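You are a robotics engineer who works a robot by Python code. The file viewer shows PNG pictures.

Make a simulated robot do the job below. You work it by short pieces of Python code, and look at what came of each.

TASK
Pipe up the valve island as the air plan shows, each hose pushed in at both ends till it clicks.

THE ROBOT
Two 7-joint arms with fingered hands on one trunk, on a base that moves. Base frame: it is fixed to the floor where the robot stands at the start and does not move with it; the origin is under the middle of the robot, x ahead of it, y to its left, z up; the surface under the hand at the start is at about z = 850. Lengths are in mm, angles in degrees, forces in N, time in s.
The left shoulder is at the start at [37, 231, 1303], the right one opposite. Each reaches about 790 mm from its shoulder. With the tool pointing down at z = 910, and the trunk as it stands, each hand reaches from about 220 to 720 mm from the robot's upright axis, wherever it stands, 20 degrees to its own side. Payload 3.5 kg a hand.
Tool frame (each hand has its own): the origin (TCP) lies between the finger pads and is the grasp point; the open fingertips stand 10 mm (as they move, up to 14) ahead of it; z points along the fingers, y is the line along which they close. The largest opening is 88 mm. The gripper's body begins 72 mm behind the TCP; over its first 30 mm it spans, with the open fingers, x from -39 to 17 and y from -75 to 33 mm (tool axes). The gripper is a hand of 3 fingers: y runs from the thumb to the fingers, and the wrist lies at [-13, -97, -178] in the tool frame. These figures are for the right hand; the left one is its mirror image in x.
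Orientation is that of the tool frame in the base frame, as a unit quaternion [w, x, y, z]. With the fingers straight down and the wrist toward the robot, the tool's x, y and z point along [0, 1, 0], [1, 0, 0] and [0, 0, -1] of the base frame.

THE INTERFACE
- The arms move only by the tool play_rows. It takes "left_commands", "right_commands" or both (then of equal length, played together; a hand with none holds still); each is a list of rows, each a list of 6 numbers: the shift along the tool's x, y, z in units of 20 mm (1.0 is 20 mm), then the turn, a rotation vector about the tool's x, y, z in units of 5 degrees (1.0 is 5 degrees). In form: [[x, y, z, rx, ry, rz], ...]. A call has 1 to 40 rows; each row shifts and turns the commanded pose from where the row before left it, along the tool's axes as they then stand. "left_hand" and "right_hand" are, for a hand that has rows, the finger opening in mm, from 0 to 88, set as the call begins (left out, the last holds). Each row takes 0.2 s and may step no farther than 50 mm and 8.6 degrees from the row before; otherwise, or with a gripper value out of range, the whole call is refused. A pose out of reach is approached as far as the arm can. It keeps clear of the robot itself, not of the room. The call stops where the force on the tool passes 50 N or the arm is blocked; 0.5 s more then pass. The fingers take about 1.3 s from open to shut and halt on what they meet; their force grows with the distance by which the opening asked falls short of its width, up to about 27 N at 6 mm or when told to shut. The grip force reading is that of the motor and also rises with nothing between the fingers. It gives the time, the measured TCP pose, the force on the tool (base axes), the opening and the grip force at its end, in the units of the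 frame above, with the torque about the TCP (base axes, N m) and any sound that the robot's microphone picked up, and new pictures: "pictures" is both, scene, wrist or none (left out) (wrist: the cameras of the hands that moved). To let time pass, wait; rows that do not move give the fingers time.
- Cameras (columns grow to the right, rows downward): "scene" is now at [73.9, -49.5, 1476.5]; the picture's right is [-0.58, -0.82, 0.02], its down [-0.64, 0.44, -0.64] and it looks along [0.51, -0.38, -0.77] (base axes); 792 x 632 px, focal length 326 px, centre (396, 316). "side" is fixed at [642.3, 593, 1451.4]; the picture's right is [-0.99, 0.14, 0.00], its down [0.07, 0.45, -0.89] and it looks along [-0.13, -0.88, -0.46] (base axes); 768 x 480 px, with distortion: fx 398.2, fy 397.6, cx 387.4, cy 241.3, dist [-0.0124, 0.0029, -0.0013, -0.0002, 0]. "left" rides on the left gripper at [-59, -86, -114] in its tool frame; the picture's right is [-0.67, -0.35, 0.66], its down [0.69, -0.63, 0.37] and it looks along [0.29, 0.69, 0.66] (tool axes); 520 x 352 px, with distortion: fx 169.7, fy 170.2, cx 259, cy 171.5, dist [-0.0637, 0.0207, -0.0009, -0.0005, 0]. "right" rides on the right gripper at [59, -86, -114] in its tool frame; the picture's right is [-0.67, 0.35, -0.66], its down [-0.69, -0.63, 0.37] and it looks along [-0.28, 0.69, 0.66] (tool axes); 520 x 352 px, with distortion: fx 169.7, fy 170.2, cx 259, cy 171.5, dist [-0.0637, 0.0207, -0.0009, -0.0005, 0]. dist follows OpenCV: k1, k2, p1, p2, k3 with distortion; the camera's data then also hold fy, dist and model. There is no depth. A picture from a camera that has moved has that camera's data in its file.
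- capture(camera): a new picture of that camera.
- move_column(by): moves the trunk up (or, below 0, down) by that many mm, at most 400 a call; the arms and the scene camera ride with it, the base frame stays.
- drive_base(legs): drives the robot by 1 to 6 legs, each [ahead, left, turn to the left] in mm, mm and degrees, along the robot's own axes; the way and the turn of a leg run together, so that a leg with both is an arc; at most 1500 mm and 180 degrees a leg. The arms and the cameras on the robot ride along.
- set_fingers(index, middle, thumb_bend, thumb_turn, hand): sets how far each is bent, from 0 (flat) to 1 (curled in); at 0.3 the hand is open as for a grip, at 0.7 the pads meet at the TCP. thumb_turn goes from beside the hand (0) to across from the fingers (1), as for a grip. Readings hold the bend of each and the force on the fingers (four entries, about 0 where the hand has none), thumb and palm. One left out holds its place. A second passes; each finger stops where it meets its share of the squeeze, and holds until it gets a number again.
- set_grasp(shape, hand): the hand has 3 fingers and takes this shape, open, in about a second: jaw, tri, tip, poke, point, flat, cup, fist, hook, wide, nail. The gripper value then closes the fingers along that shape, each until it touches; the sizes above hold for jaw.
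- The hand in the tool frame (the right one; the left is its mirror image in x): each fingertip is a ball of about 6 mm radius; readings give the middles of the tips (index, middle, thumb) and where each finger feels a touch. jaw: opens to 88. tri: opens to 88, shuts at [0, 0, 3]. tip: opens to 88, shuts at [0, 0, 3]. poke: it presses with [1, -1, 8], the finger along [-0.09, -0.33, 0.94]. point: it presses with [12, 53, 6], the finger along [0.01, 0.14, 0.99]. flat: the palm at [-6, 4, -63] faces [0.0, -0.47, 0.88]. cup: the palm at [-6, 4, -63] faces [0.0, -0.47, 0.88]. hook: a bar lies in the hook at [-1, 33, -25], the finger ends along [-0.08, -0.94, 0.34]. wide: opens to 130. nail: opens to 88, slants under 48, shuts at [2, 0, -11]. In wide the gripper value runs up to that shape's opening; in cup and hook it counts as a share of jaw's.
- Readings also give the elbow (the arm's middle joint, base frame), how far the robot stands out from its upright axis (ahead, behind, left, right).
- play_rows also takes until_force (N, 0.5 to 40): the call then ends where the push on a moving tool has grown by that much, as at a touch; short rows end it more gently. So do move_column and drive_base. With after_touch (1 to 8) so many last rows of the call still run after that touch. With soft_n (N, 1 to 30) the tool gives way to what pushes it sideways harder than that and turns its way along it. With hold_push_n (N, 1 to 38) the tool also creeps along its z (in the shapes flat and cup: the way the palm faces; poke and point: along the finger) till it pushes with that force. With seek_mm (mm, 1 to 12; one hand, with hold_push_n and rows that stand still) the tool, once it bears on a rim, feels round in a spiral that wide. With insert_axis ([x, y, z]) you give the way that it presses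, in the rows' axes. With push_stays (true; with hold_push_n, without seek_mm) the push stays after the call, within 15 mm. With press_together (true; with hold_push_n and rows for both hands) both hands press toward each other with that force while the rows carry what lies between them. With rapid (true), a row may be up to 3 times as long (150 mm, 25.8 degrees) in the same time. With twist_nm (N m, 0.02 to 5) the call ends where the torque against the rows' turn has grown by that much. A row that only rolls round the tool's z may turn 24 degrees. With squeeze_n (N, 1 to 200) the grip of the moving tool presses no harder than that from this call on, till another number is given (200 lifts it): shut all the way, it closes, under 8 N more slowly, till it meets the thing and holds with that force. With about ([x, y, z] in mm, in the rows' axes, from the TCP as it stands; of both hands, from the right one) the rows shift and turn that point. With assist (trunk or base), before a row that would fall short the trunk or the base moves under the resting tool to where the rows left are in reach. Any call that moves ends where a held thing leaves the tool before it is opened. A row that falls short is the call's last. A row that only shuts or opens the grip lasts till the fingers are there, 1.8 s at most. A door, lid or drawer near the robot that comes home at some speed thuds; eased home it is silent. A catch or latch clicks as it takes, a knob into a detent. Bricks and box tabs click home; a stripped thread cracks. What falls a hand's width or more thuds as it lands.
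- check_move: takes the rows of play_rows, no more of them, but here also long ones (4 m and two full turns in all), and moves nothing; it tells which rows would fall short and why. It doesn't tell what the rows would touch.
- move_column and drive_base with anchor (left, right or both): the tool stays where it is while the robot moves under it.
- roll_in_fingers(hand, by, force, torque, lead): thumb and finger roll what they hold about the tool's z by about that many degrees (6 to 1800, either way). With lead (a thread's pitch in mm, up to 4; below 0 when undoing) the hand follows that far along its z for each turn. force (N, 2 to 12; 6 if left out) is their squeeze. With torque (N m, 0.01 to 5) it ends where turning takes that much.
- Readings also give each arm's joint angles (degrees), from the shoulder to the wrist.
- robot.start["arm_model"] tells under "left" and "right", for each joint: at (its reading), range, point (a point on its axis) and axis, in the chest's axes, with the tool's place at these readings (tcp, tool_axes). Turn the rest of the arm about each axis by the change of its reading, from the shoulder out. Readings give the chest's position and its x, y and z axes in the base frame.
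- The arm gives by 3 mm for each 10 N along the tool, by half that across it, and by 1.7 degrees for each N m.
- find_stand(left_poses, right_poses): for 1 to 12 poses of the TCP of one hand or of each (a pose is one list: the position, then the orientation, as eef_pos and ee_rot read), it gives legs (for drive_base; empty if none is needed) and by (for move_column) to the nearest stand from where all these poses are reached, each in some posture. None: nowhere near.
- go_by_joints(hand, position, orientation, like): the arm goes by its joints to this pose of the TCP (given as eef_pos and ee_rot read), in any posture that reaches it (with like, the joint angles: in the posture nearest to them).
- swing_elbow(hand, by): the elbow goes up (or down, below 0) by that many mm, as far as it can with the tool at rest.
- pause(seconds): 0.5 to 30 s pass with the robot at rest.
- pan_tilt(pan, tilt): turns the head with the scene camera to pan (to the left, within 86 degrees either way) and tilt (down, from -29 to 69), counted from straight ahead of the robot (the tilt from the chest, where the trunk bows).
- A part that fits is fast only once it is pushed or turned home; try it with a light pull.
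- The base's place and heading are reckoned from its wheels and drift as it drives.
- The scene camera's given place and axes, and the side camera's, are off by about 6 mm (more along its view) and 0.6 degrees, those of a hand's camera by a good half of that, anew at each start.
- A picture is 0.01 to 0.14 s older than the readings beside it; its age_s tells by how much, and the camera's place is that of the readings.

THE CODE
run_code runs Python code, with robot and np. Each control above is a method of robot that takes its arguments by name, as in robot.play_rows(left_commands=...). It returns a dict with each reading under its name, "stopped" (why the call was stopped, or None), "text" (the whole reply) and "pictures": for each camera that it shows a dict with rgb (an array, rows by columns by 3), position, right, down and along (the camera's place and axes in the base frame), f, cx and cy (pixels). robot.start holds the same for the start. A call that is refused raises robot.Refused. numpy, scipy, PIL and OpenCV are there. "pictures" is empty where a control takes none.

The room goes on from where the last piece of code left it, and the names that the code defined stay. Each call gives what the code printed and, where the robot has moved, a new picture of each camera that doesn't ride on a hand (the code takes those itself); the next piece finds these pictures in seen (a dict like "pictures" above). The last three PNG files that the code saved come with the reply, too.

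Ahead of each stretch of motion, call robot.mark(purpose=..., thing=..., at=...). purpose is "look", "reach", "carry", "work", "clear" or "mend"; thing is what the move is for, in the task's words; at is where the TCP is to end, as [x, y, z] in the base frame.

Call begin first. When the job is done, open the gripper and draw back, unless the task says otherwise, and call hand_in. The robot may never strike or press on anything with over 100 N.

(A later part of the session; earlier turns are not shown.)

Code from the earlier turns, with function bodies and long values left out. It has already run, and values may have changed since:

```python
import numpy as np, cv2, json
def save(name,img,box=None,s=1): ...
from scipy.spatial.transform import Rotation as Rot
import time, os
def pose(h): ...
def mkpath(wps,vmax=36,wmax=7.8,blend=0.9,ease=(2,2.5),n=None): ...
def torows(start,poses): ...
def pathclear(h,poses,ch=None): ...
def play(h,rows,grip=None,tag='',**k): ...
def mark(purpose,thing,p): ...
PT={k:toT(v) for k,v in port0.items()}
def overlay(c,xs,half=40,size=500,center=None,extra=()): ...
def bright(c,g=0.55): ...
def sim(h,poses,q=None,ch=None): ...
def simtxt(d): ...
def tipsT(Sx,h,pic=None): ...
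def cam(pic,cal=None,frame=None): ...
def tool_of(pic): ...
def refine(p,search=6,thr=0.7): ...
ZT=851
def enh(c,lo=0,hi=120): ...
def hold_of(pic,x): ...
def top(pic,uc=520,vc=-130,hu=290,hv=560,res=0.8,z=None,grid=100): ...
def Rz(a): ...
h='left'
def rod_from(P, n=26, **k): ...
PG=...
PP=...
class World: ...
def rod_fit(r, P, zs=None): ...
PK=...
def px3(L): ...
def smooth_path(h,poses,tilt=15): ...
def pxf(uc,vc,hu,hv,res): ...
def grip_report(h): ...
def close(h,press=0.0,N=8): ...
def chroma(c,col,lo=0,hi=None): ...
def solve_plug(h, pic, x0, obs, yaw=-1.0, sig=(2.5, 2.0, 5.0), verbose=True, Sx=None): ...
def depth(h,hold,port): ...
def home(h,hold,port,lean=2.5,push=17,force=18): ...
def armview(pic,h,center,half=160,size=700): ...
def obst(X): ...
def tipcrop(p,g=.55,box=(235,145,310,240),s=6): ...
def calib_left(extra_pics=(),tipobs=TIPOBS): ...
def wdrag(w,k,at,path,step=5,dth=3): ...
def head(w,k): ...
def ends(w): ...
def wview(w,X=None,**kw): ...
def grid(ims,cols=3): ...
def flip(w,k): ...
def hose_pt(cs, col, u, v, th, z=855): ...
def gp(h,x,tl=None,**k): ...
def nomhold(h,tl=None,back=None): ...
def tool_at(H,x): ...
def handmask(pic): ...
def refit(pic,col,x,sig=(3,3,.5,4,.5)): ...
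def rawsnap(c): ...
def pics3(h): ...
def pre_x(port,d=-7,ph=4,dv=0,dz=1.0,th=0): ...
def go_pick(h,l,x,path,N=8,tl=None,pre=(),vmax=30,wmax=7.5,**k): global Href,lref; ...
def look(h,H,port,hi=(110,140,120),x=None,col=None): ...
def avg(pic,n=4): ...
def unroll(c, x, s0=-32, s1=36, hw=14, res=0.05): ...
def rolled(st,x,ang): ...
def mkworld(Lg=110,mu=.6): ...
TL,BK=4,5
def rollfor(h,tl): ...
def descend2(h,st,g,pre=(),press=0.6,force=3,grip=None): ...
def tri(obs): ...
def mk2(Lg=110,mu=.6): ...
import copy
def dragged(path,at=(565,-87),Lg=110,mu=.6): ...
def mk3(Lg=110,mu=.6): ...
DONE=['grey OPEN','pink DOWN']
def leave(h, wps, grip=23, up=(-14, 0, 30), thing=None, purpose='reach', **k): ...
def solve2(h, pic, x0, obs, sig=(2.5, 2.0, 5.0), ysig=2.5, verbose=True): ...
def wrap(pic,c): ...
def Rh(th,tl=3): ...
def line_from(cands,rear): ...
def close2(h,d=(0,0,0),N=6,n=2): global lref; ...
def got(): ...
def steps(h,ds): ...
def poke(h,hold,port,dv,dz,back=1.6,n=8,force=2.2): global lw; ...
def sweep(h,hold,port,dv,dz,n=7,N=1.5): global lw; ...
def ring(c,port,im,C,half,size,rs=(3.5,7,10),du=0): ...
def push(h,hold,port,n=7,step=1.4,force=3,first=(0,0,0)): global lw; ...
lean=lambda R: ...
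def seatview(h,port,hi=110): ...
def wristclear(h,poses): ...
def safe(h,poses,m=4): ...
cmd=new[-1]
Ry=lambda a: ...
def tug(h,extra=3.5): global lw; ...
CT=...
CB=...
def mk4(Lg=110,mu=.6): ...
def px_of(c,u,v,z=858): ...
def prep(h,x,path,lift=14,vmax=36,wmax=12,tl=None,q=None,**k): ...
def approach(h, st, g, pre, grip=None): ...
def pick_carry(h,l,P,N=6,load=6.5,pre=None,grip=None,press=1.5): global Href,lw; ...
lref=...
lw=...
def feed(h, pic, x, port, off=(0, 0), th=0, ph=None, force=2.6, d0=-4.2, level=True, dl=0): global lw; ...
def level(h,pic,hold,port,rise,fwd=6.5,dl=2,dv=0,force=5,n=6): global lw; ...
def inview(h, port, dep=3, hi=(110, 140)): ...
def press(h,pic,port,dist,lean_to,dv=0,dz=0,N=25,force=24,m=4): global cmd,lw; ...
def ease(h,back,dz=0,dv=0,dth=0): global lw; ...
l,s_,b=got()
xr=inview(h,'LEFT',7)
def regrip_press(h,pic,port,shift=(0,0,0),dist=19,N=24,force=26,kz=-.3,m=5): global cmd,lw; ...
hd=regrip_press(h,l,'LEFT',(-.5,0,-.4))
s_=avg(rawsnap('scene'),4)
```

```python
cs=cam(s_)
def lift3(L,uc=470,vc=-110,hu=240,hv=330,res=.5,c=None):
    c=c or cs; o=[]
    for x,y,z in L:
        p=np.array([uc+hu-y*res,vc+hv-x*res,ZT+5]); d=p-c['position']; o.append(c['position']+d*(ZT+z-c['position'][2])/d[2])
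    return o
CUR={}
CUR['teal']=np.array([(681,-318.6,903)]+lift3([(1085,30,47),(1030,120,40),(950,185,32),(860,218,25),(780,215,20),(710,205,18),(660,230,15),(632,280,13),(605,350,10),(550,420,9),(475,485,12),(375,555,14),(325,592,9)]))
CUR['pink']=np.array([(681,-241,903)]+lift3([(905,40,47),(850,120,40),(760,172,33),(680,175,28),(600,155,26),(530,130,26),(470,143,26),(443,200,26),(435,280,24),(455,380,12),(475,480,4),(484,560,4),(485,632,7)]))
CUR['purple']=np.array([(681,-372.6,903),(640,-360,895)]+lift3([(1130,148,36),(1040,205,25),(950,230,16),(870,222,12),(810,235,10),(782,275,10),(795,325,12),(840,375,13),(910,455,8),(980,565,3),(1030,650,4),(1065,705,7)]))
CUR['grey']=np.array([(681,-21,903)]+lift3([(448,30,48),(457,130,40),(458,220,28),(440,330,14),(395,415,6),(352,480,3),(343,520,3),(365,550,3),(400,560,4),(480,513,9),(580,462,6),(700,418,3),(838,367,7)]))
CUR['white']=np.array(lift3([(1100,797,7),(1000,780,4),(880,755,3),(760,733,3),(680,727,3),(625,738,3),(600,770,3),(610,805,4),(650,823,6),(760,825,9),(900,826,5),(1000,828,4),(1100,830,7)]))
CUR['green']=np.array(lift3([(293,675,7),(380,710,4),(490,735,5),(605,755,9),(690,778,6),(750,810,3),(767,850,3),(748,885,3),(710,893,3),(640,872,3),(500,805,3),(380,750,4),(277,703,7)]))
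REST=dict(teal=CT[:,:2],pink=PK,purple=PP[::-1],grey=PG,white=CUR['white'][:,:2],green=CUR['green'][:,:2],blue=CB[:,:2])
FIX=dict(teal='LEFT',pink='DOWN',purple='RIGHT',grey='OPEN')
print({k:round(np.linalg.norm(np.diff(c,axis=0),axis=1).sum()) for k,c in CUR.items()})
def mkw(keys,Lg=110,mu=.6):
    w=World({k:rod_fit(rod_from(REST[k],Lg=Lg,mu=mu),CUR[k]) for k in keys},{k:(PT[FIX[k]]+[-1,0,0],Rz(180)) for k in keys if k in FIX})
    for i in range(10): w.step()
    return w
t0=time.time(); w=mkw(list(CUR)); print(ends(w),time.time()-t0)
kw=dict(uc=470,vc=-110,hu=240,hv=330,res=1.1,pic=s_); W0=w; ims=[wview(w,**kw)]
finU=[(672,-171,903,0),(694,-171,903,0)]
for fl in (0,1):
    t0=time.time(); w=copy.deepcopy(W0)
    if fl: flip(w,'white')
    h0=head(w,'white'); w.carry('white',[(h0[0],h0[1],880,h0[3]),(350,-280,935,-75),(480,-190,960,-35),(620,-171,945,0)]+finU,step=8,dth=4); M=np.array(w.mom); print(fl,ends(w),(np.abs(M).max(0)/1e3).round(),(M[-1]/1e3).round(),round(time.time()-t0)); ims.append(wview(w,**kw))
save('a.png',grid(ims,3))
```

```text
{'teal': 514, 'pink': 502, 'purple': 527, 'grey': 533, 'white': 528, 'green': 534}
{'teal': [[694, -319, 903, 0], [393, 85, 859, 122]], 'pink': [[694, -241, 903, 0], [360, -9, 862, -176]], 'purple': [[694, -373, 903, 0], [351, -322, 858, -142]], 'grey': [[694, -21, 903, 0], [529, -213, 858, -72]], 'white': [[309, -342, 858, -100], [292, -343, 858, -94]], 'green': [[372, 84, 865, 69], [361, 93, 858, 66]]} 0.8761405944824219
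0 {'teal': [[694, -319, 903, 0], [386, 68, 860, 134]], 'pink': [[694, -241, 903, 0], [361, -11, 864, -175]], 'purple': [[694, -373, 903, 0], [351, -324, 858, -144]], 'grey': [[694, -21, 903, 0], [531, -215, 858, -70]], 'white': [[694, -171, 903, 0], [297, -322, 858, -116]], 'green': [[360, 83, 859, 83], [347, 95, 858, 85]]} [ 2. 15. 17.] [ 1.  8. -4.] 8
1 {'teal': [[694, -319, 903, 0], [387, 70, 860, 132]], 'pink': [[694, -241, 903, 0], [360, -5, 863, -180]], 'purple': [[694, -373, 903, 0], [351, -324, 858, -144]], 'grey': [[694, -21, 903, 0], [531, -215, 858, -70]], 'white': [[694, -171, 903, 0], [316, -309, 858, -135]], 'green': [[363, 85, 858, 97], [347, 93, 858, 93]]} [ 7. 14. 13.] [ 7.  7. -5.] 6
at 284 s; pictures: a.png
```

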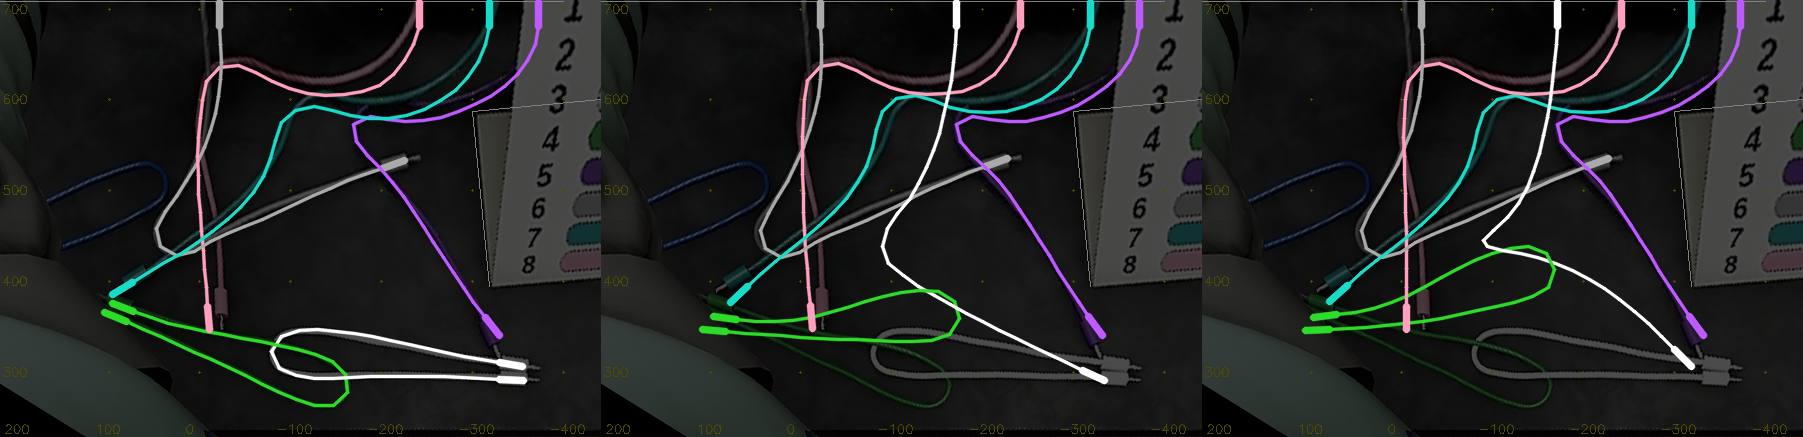

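```python
import inspect
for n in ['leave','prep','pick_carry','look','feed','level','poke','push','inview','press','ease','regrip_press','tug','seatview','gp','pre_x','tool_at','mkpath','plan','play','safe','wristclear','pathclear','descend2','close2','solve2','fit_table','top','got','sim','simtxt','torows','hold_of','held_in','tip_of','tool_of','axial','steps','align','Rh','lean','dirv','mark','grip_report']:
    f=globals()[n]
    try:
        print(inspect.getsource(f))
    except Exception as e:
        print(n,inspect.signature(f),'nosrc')
```

```text
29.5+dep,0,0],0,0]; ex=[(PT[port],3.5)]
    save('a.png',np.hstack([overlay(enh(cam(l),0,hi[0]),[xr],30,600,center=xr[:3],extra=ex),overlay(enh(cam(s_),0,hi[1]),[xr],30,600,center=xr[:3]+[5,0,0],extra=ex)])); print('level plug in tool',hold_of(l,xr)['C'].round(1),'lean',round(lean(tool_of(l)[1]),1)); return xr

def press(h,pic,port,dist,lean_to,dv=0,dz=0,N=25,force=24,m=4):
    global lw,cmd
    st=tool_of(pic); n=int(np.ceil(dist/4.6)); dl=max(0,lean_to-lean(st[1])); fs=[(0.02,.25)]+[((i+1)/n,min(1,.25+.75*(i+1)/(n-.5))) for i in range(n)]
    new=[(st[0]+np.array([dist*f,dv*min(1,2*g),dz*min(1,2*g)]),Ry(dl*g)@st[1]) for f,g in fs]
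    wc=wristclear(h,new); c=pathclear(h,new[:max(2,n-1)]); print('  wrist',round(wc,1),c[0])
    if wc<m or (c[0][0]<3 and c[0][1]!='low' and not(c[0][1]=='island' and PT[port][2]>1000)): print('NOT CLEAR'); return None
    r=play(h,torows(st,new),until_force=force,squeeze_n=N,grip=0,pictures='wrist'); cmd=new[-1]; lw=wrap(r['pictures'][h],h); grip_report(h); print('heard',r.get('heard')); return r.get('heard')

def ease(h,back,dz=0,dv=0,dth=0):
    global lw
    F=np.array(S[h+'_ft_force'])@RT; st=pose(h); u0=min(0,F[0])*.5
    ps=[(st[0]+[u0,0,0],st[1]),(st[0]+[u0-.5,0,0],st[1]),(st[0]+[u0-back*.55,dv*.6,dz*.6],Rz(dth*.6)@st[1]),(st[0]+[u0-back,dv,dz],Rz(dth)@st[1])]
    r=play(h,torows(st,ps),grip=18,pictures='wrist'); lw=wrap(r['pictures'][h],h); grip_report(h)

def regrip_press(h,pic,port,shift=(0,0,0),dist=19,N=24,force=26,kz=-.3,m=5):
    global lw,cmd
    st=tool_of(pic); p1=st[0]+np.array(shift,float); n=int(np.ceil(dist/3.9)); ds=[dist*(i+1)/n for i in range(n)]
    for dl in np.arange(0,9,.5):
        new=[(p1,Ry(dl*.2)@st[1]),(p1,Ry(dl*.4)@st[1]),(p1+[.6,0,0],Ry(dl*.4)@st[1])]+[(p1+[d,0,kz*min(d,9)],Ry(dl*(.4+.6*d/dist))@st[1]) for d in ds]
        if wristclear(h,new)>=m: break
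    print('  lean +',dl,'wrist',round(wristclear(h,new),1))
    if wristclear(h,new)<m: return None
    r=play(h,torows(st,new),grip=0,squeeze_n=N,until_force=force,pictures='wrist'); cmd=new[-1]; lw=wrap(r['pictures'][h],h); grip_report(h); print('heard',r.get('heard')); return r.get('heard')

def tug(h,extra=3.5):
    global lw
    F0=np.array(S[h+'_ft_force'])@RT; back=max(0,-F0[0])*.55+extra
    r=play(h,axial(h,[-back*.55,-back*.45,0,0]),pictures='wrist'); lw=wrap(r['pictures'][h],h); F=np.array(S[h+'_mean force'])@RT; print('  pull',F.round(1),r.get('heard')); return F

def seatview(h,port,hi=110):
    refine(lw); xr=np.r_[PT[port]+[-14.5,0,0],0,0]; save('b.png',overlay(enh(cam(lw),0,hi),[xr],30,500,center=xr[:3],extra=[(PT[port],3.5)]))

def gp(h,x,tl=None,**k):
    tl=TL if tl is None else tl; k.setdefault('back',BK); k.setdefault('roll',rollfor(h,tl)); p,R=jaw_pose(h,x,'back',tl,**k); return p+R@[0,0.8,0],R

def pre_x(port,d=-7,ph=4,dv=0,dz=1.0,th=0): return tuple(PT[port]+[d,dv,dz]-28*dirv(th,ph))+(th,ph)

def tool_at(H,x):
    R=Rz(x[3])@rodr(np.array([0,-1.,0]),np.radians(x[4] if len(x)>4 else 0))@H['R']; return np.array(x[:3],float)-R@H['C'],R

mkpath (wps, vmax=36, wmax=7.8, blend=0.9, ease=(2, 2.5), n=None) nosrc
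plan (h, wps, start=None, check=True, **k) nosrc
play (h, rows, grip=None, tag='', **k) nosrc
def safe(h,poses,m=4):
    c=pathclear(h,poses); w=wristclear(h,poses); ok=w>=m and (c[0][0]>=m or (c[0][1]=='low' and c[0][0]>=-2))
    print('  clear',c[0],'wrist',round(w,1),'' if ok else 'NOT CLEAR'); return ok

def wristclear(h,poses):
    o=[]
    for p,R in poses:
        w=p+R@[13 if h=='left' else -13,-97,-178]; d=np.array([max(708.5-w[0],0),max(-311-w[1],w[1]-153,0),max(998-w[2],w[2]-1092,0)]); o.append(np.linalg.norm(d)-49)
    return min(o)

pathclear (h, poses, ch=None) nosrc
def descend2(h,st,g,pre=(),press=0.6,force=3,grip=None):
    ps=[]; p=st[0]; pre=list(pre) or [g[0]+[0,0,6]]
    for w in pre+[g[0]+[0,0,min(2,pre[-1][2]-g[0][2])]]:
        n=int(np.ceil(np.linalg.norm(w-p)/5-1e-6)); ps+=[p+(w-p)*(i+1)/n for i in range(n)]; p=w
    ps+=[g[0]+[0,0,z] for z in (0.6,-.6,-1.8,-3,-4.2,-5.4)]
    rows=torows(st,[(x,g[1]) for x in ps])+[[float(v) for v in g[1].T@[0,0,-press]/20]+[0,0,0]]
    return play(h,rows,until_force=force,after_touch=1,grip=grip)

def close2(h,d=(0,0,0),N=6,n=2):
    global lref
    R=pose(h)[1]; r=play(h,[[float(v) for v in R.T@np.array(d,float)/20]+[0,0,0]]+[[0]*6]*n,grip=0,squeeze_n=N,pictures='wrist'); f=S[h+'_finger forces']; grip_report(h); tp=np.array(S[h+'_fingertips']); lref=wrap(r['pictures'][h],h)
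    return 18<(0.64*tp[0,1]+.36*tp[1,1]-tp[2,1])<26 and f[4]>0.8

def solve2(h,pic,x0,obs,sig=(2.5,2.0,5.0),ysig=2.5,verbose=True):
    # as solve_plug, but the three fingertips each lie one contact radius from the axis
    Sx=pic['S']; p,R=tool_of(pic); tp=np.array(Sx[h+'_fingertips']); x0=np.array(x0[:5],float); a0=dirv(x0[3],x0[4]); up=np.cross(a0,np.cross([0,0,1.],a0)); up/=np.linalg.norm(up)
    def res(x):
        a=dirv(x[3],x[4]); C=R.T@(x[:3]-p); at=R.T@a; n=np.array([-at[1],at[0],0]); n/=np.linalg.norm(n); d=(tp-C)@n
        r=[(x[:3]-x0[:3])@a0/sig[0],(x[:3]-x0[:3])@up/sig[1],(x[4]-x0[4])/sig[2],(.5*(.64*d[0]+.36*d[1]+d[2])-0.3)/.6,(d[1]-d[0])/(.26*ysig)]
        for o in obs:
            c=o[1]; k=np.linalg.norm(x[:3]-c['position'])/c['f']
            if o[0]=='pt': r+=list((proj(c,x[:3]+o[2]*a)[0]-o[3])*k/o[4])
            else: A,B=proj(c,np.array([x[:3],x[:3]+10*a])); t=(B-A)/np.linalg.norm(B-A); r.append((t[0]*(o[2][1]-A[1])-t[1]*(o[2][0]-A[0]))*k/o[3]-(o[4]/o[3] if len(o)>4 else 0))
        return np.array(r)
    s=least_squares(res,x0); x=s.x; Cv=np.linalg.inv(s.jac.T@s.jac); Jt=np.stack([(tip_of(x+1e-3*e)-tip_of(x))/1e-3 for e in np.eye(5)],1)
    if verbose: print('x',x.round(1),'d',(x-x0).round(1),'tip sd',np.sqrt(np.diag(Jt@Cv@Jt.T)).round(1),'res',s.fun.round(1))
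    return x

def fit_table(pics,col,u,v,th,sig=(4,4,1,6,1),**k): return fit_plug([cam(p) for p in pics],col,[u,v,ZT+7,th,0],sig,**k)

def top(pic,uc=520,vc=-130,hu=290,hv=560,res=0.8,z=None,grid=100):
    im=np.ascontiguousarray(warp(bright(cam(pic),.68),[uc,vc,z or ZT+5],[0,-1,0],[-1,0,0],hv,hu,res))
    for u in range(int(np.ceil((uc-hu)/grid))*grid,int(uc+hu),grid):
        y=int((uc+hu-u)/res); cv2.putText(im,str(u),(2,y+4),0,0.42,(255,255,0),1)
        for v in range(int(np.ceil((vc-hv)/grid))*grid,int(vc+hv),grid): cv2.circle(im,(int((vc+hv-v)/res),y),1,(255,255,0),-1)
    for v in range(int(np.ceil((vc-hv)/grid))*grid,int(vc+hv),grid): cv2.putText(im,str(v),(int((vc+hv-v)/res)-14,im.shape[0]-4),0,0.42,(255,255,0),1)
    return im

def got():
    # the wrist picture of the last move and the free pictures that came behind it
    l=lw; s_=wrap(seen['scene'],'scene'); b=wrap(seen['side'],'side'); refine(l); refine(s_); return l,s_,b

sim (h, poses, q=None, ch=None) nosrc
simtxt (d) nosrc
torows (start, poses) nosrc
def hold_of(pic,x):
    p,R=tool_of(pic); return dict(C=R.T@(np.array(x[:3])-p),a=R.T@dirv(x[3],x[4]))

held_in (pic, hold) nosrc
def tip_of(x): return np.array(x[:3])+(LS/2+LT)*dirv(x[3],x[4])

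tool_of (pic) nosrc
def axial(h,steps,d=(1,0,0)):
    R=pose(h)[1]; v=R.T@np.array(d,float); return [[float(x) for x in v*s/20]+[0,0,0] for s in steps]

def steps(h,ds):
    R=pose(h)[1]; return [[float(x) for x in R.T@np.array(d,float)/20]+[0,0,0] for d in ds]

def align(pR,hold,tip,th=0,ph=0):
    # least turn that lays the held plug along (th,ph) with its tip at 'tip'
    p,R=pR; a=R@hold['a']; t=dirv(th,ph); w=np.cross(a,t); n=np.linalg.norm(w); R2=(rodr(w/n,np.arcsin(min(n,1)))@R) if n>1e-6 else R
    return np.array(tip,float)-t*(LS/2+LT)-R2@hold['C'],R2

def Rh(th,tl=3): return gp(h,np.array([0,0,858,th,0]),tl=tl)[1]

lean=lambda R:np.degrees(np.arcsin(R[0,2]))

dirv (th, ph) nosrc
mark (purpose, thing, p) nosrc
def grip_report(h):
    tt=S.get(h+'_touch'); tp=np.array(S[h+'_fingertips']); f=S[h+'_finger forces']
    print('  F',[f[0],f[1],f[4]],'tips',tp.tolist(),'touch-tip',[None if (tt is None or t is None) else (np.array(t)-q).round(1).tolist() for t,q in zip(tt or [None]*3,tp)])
at 284 s; pictures: none, as the robot has not moved
```

```python
l,s_,b=pics3(h)
save('a.png',top(b,uc=520,vc=-200,hu=290,hv=560,res=0.8))
save('b.png',top(s_,uc=480,vc=-200,hu=250,hv=420,res=0.6))
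save('c.png',cv2.resize(bright(cam(s_),.68),None,fx=1.6,fy=1.6,interpolation=cv2.INTER_CUBIC))
```

```text
Traceback (most recent call last):
  File "code233", line 4, in <module>
    save('c.png',cv2.resize(bright(cam(s_),.68),None,fx=1.6,fy=1.6,interpolation=cv2.INTER_CUBIC))
                 ~~~~~~~~~~^^^^^^^^^^^^^^^^^^^^^^^^^^^^^^^^^^^^^^^^^^^^^^^^^^^^^^^^^^^^^^^^^^^^^^
cv2.error: OpenCV(4.12.0) :-1: error: (-5:Bad argument) in function 'resize'
> Overload resolution failed:
>  - src is not a numpy array, neither a scalar
>  - Expected Ptr<cv::UMat> for argument 'src'
at 284 s; pictures: a.png, b.png
```

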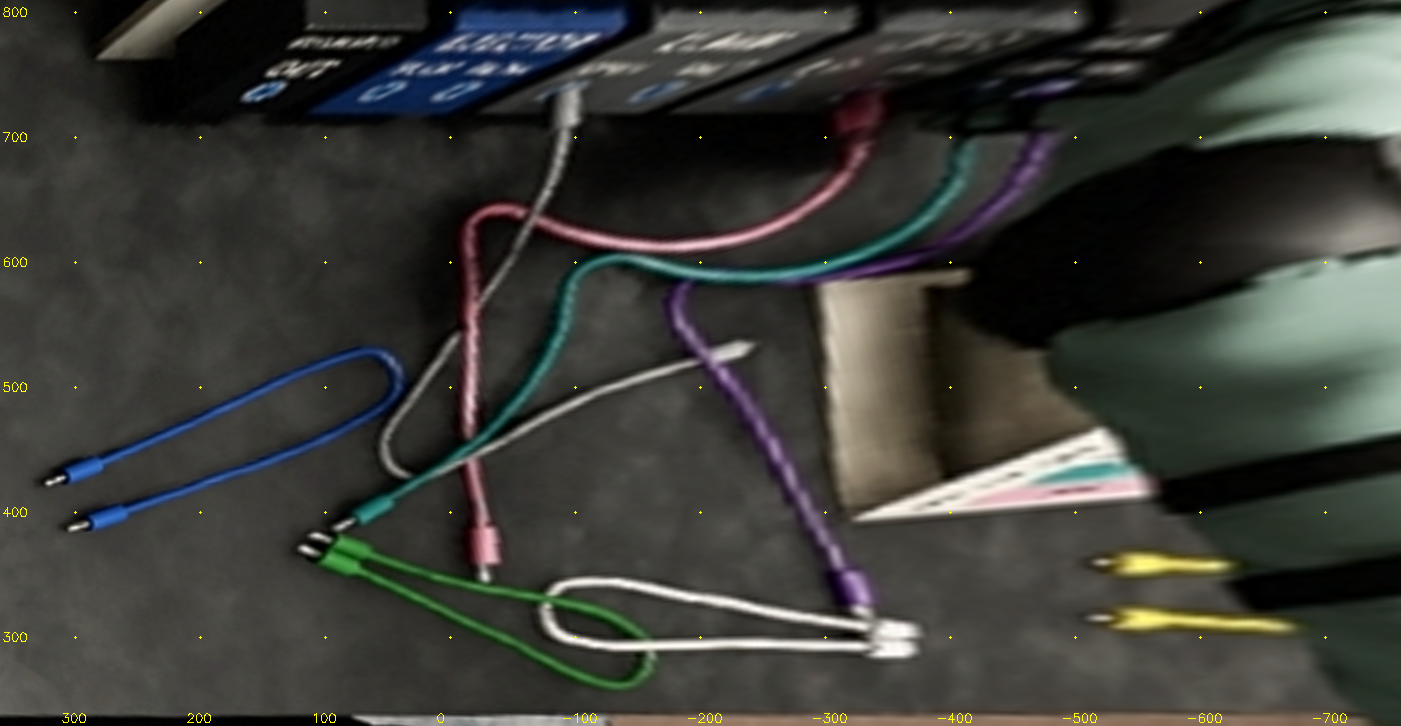

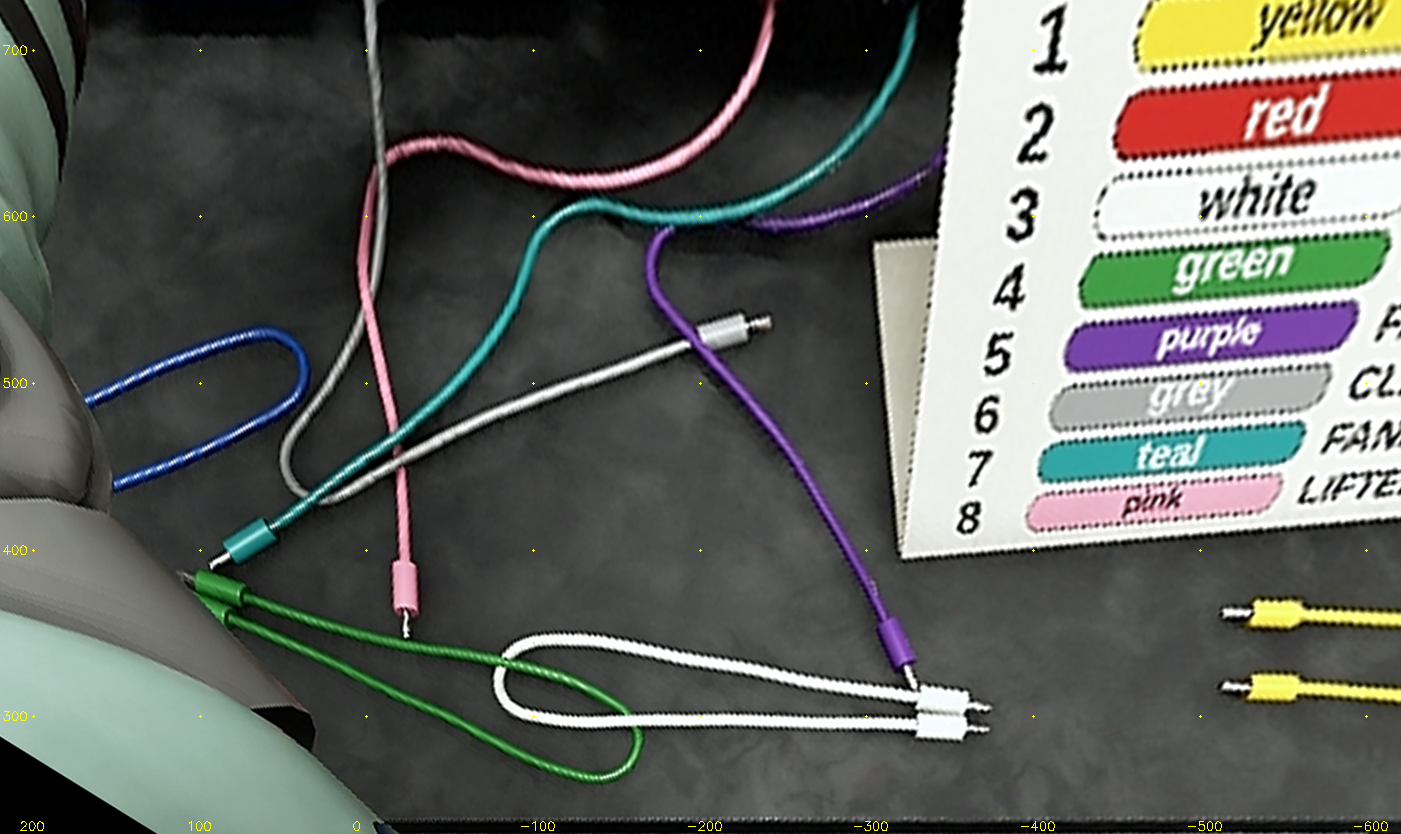

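```python
import copy,time
print(ends(W0))
t=time.time(); ims=[wview(W0)]; WS=[]
for path in ([(6,45,0,3),(28,75,0,12),(45,85,0,22)],[(6,45,0,3),(35,80,0,18),(85,120,0,40)]):
    w=copy.deepcopy(W0); wdrag(w,'white',(320,-280),path); print(ends(w)); ims.append(wview(w)); WS.append(w)
print(time.time()-t, ims[0].shape)
save('a.png',grid(ims,3))
```

```text
{'teal': [[694, -319, 903, 0], [393, 85, 859, 122]], 'pink': [[694, -241, 903, 0], [360, -9, 862, -176]], 'purple': [[694, -373, 903, 0], [351, -322, 858, -142]], 'grey': [[694, -21, 903, 0], [529, -213, 858, -72]], 'white': [[309, -342, 858, -100], [292, -343, 858, -94]], 'green': [[372, 84, 865, 69], [361, 93, 858, 66]]}
{'teal': [[694, -319, 903, 0], [391, 73, 859, 129]], 'pink': [[694, -241, 903, 0], [359, -8, 859, -177]], 'purple': [[694, -373, 903, 0], [351, -323, 858, -144]], 'grey': [[694, -21, 903, 0], [531, -215, 858, -70]], 'white': [[372, -276, 858, -93], [302, -305, 858, -98]], 'green': [[371, 93, 858, 64], [356, 96, 858, 63]]}
{'teal': [[694, -319, 903, 0], [387, 69, 860, 133]], 'pink': [[694, -241, 903, 0], [359, -7, 859, -178]], 'purple': [[694, -373, 903, 0], [351, -324, 858, -144]], 'grey': [[694, -21, 903, 0], [531, -215, 858, -70]], 'white': [[437, -233, 858, -71], [307, -295, 858, -96]], 'green': [[371, 98, 858, 64], [351, 98, 858, 57]]}
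9.915832757949829 (321, 441, 3)
at 284 s; pictures: a.png
```

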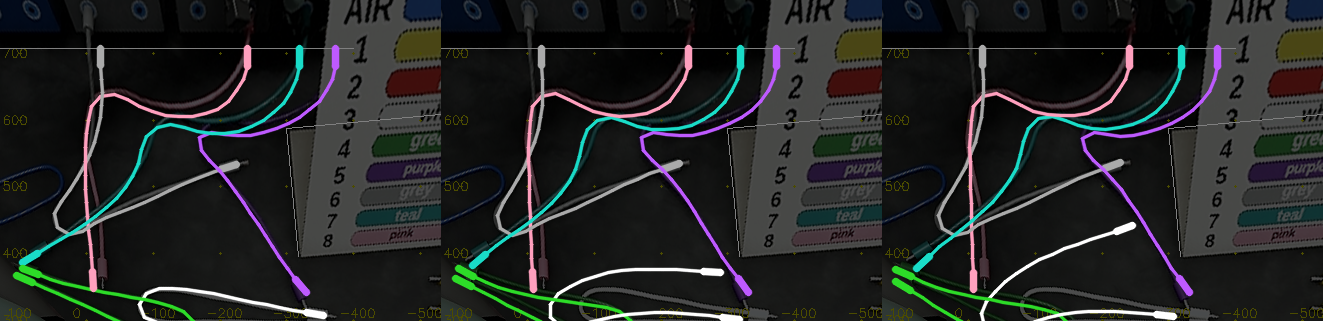

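```python
cs=[cam(s_),cam(b)]
for v,u in [(-240,329),(-262,324),(-285,319)]: print(hose_pt([cam(s_)],'white',u,v,-102,z=854.5).round(1),hose_pt([cam(s_)],'white',297,v,-90,z=855).round(1))
print(TL,BK,pose(h)[0].round(1))
xp=np.array([324.5,-262,858,-102,0]); g=gp(h,xp,tl=3.5,roll=-.6,back=0)
hov=(g[0]+[0,0,22],g[1])
wps=[(np.array([610,-235,955.]),Rh(-8,10)),(np.array([450,-185,950.]),Rh(-55,5)),(np.array([345,-235,915.]),Rh(-95,3.5)),hov]
rows,poses,ok=leave(h,wps,up=(-14,4,32),vmax=55,wmax=12)
print(len(rows),ok,wristclear(h,poses),pathclear(h,poses),simtxt(sim(h,poses)))
```

```text
[ 327.6 -239.7  854.5] [ 298.1 -240.   855. ]
[ 322.7 -261.7  854.5] [ 297.3 -262.   855. ]
[ 318.8 -285.   854.5] [ 296.9 -285.   855. ]
4 5 [ 687.1 -319.6  901.1]
13 rows;  | err 0.000 arm 40(row 0) hand 16 self 111 limit 23 q4min 78 q6min 46 dq 13 end [48, 57, -62, 113, -105, 92, 63] (16, 'low', 6)
14 True 21.32405738155194 ((16, 'low', 6), (37, 'plan', 0)) err 0.000 arm 40(row 0) hand 16 self 111 limit 23 q4min 78 q6min 46 dq 13 end [48, 57, -62, 113, -105, 92, 63]
at 284 s; pictures: none, as the robot has not moved
```

```python
xp=np.array([324.2,-255,858,-102,0]); g=gp(h,xp,tl=3.5,roll=-.6,back=0)
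hov=(g[0]+[0,0,20],g[1]); wps[-1]=hov
rows,poses,ok=leave(h,wps,up=(-14,4,32),vmax=55,wmax=12)
THING='white hose, end for LIFTER UP'
if ok and safe(h,poses):
    mark('reach',THING,g[0]); r=play(h,rows,grip=18,rapid=True,pictures='wrist'); lw=wrap(r['pictures'][h],h); grip_report(h)
```

```text
13 rows;  | err 0.000 arm 40(row 0) hand 16 self 106 limit 23 q4min 78 q6min 46 dq 13 end [47, 58, -62, 114, -105, 92, 63] (16, 'low', 6)
  clear (16, 'low', 6) wrist 21.3 
left T [ 319.3 -254.9  880.3] q [  47.   58.  -62.  115. -105.   92.   63.] elbow [ 487.   -1. 1109.] F [-0.6 -0.5 -0.5] w 19.8 gf 0.0 t 288.6
   {"left joints allow a turn about the tool's z of": [180.0, -100.0]}
  F [0.1, 0.0, 0.0] tips [[-3.6, 15.1, 3.2], [8.9, 15.0, 4.2], [-0.6, -16.4, 2.4]] touch-tip [None, None, None]
at 289 s; pictures: scene, side
```

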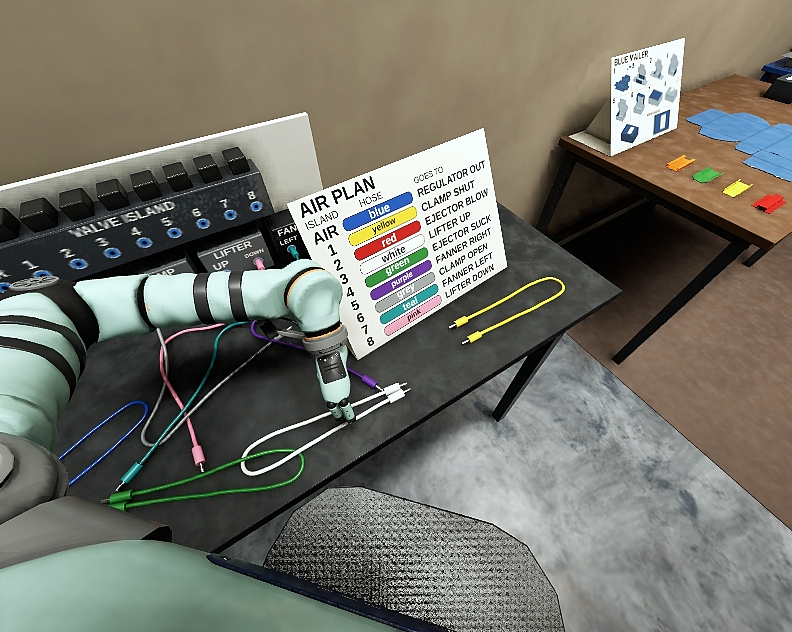

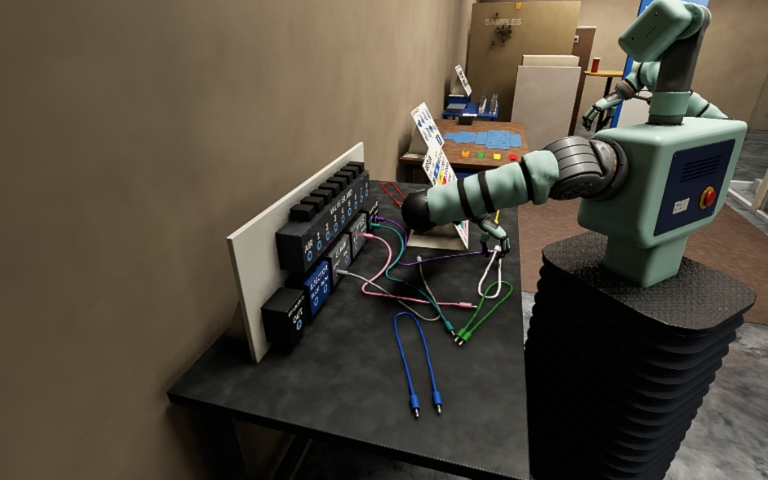

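```python
l,s_,b=got(); print(g[0].round(1),pose(h)[0].round(1),Rot.from_matrix(g[1].T@pose(h)[1]).as_rotvec(degrees=True).round(2))
T_,p,R=tipsT(l['S'],h,l); print(T_.round(1))
for v in (-240,-255,-270): print(hose_pt([cam(s_),cam(l)],'white',324.2+(v+255)*.2,v,-102,z=854.5).round(1))
land=[(t+g[0]-pose(h)[0]+[0,0,-1],6) for t in T_]
save('a.png',np.hstack([overlay(enh(cam(l),0,200),[],50,700,center=np.array([324,-255,860.]),extra=land),overlay(enh(cam(s_),0,240),[],50,700,center=np.array([324,-255,860.]),extra=land)]))
```

```text
[ 323.5 -254.7  861.2] [ 319.3 -254.9  880.3] [-0.  -0.2 -0. ]
[[ 306.1 -248.   877. ]
 [ 303.6 -260.3  876.7]
 [ 336.3 -257.4  877.7]]
[ 330.2 -240.6  859.6]
[ 324.7 -255.1  856.7]
[ 325.6 -270.9  844.4]
at 289 s; pictures: a.png
```

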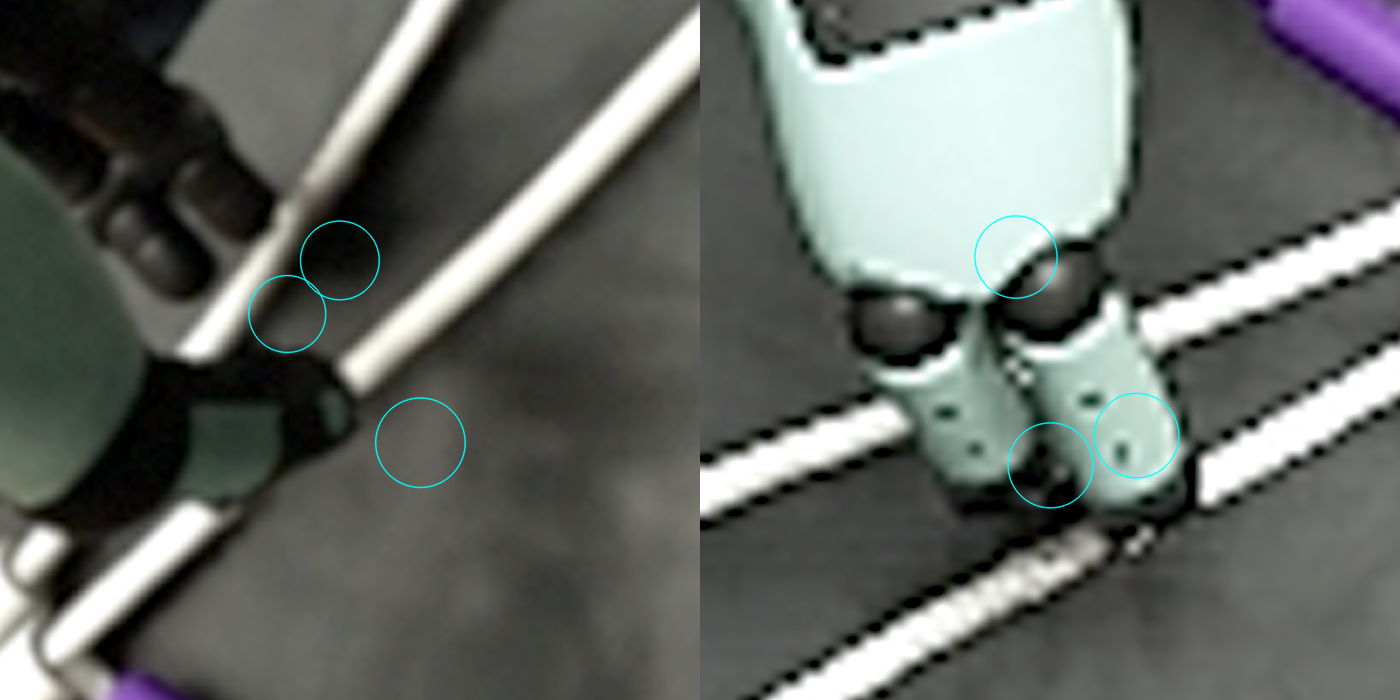

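```python
g=gp(h,np.array([325.5,-255,858,-102,0]),tl=3.5,roll=-.6,back=0)
path=[(6,45,0,3),(25,85,0,10),(42,105,0,17)]
w=copy.deepcopy(W0); wdrag(w,'white',(325,-255),path); print(ends(w)['white']); W1=w
ps=mkpath([g]+[(g[0]+[a,b_,0],Rz(t)@g[1]) for a,b_,_,t in path],vmax=24,wmax=5,ease=(2,2))
print(len(ps),simtxt(sim(h,ps)),pathclear(h,ps))
mark('reach',THING,g[0]); descend2(h,tool_of(l),g,pre=[g[0]+[0,0,10]],press=0.3,force=2.5); grip_report(h); print((pose(h)[0]-g[0]).round(1))
```

```text
[[369, -260, 858, -94], [305, -292, 858, -96]]
7 err 0.000 arm 51(row 0) hand 22 self 90 limit 22 q4min 112 q6min 75 dq 4 end [26, 79, -52, 121, -95, 75, 62] ((23, 'table', 6), (23, 'table', 6))
left T [ 323.7 -255.8  860. ] q [  46.   57.  -63.  112. -106.   90.   61.] elbow [ 484.   -4. 1099.] F [ 0.4 -0.5  2.5] w 17.8 gf 0.0 t 291.4
   {'left_touch': [None, None, [-2.3, -18.5, 10.0]], "left joints allow a turn about the tool's z of": [180.0, -100.0], 'a touch in row 10; it went on from row 12': ''}
  F [0.0, 0.0, 2.5] tips [[-5.0, 14.8, 3.3], [8.9, 15.0, 4.2], [0.1, -16.7, 3.4]] touch-tip [None, None, [-2.4, -1.8, 6.6]]
[-1.1 -1.2 -1.2]
at 291 s; pictures: scene, side
```

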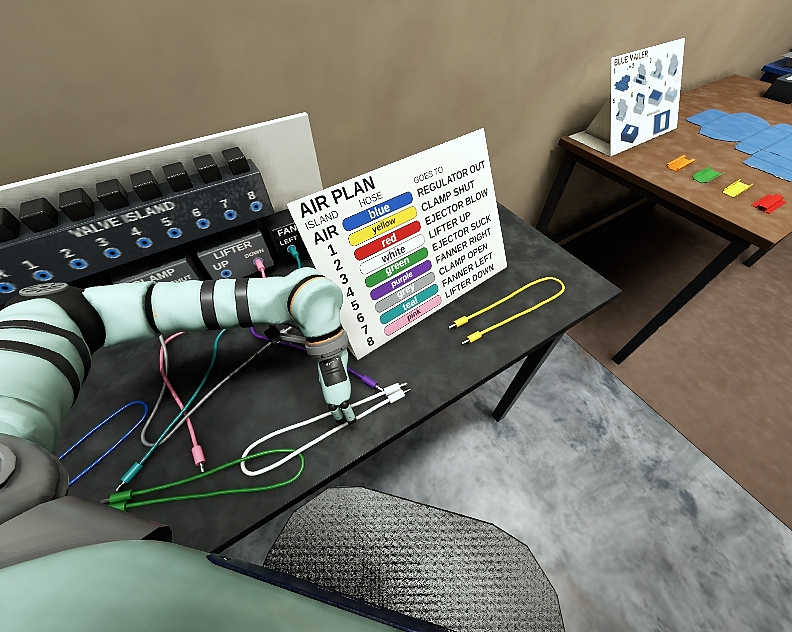

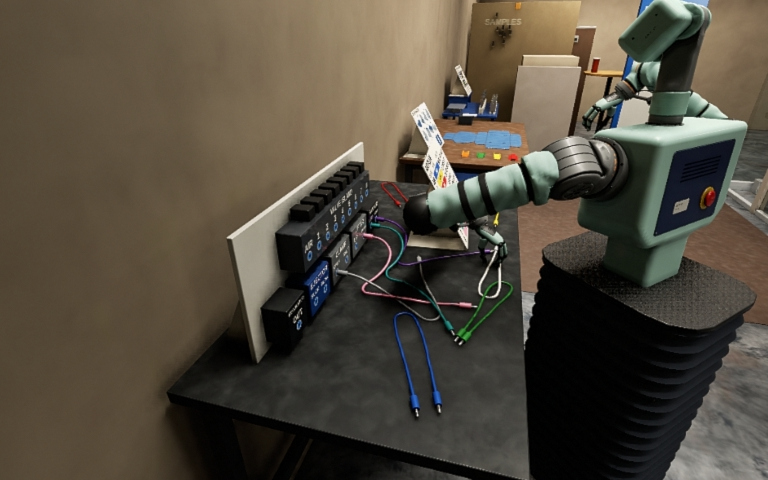

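```python
close2(h,(0,0,-0.5),4)
save('a.png',overlay(enh(cam(lref),0,200),[],50,700,center=np.array([324,-255,860.])))
```

```text
left T [ 322.2 -255.2  861.7] q [  46.   57.  -63.  112. -106.   90.   61.] elbow [ 484.   -4. 1099.] F [-2.2  1.2  6.5] w 0.0 gf 4.2 t 292.7
   {'left_mean force': [-0.86, 1.26, 5.62], 'right_mean force': [0.07, 0.1, -0.37], "left joints allow a turn about the tool's z of": [180.0, -100.0]}
  F [0.0, 0.1, 0.0] tips [[-4.7, 3.1, 4.3], [9.7, 2.1, 4.2], [-0.3, -9.3, 4.5]] touch-tip [None, None, None]
at 293 s; pictures: scene, side, a.png
```

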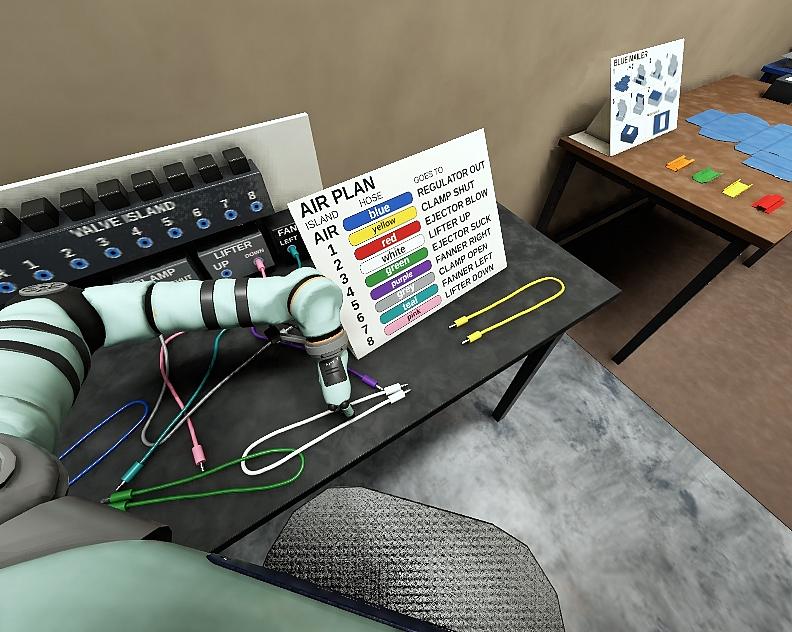

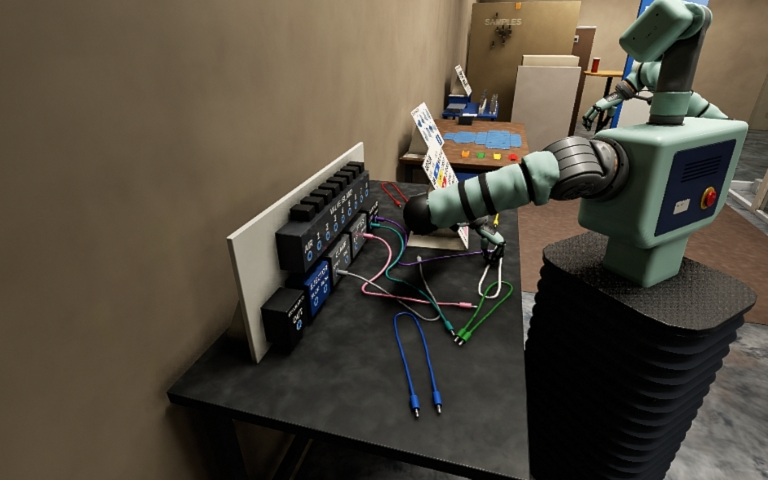

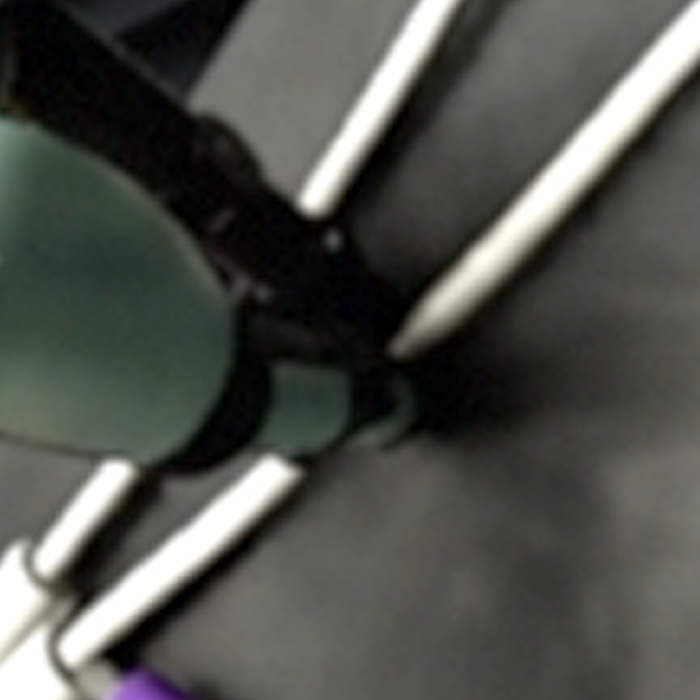

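```python
st=pose(h); ps=mkpath([st]+[(st[0]+[a,b_,1.8],Rz(t)@st[1]) for a,b_,_,t in path],vmax=20,wmax=5,ease=(2.5,2))
ps=[(np.r_[p[:2],st[0][2]+(1.2 if i==0 else 1.8)],R) for i,(p,R) in enumerate(ps)]
mark('carry',THING,ps[-1][0]); r=play(h,torows(st,ps),pictures='wrist'); lw=wrap(r['pictures'][h],h); grip_report(h)
```

```text
left T [ 365.8 -149.9  863.9] q [ 26.  80. -52. 122. -95.  75.  61.] elbow [ 468.  122. 1154.] F [-0.7 -0.2  3.5] w 0.0 gf 4.1 t 294.8
   {"left joints allow a turn about the tool's z of": [160.0, -60.0]}
  F [0.0, 0.0, 0.0] tips [[-6.3, 1.7, 3.0], [8.8, 3.3, 5.1], [0.5, -8.0, 3.7]] touch-tip [None, None, None]
at 295 s; pictures: scene, side
```

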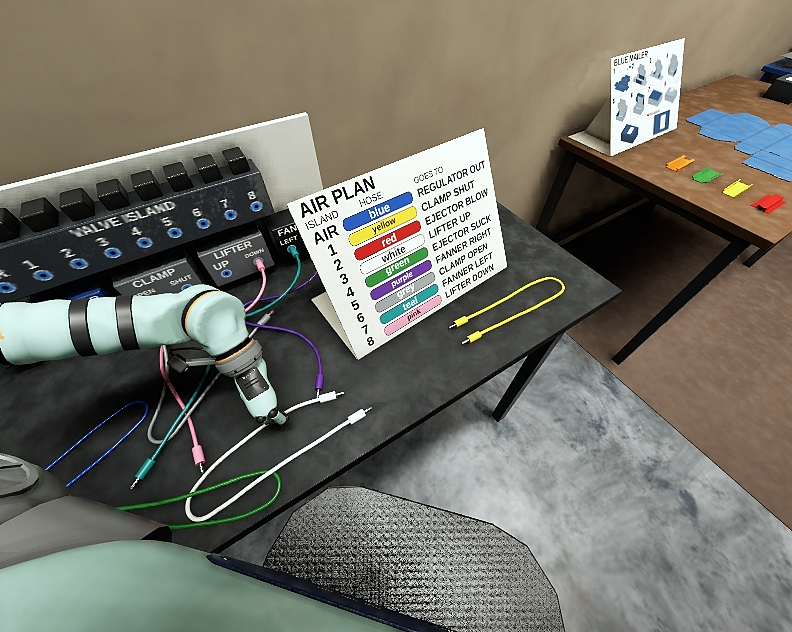

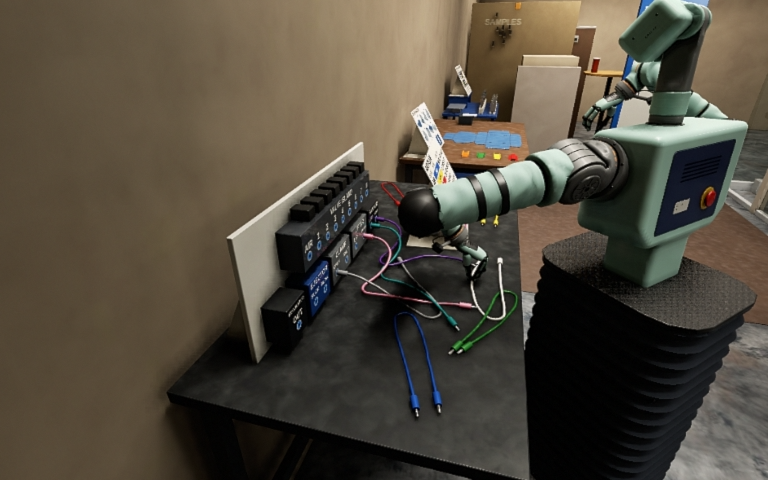

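```python
l,s_,b=got()
save('a.png',top(s_,uc=480,vc=-110,hu=250,hv=330,res=0.5))
save('b.png',np.hstack([overlay(enh(cam(l),0,220),[],60,700,center=np.array([355,-235,860.])),overlay(enh(cam(s_),0,250),[],60,700,center=np.array([355,-235,860.]))]))
```

```text
at 295 s; pictures: a.png, b.png
```

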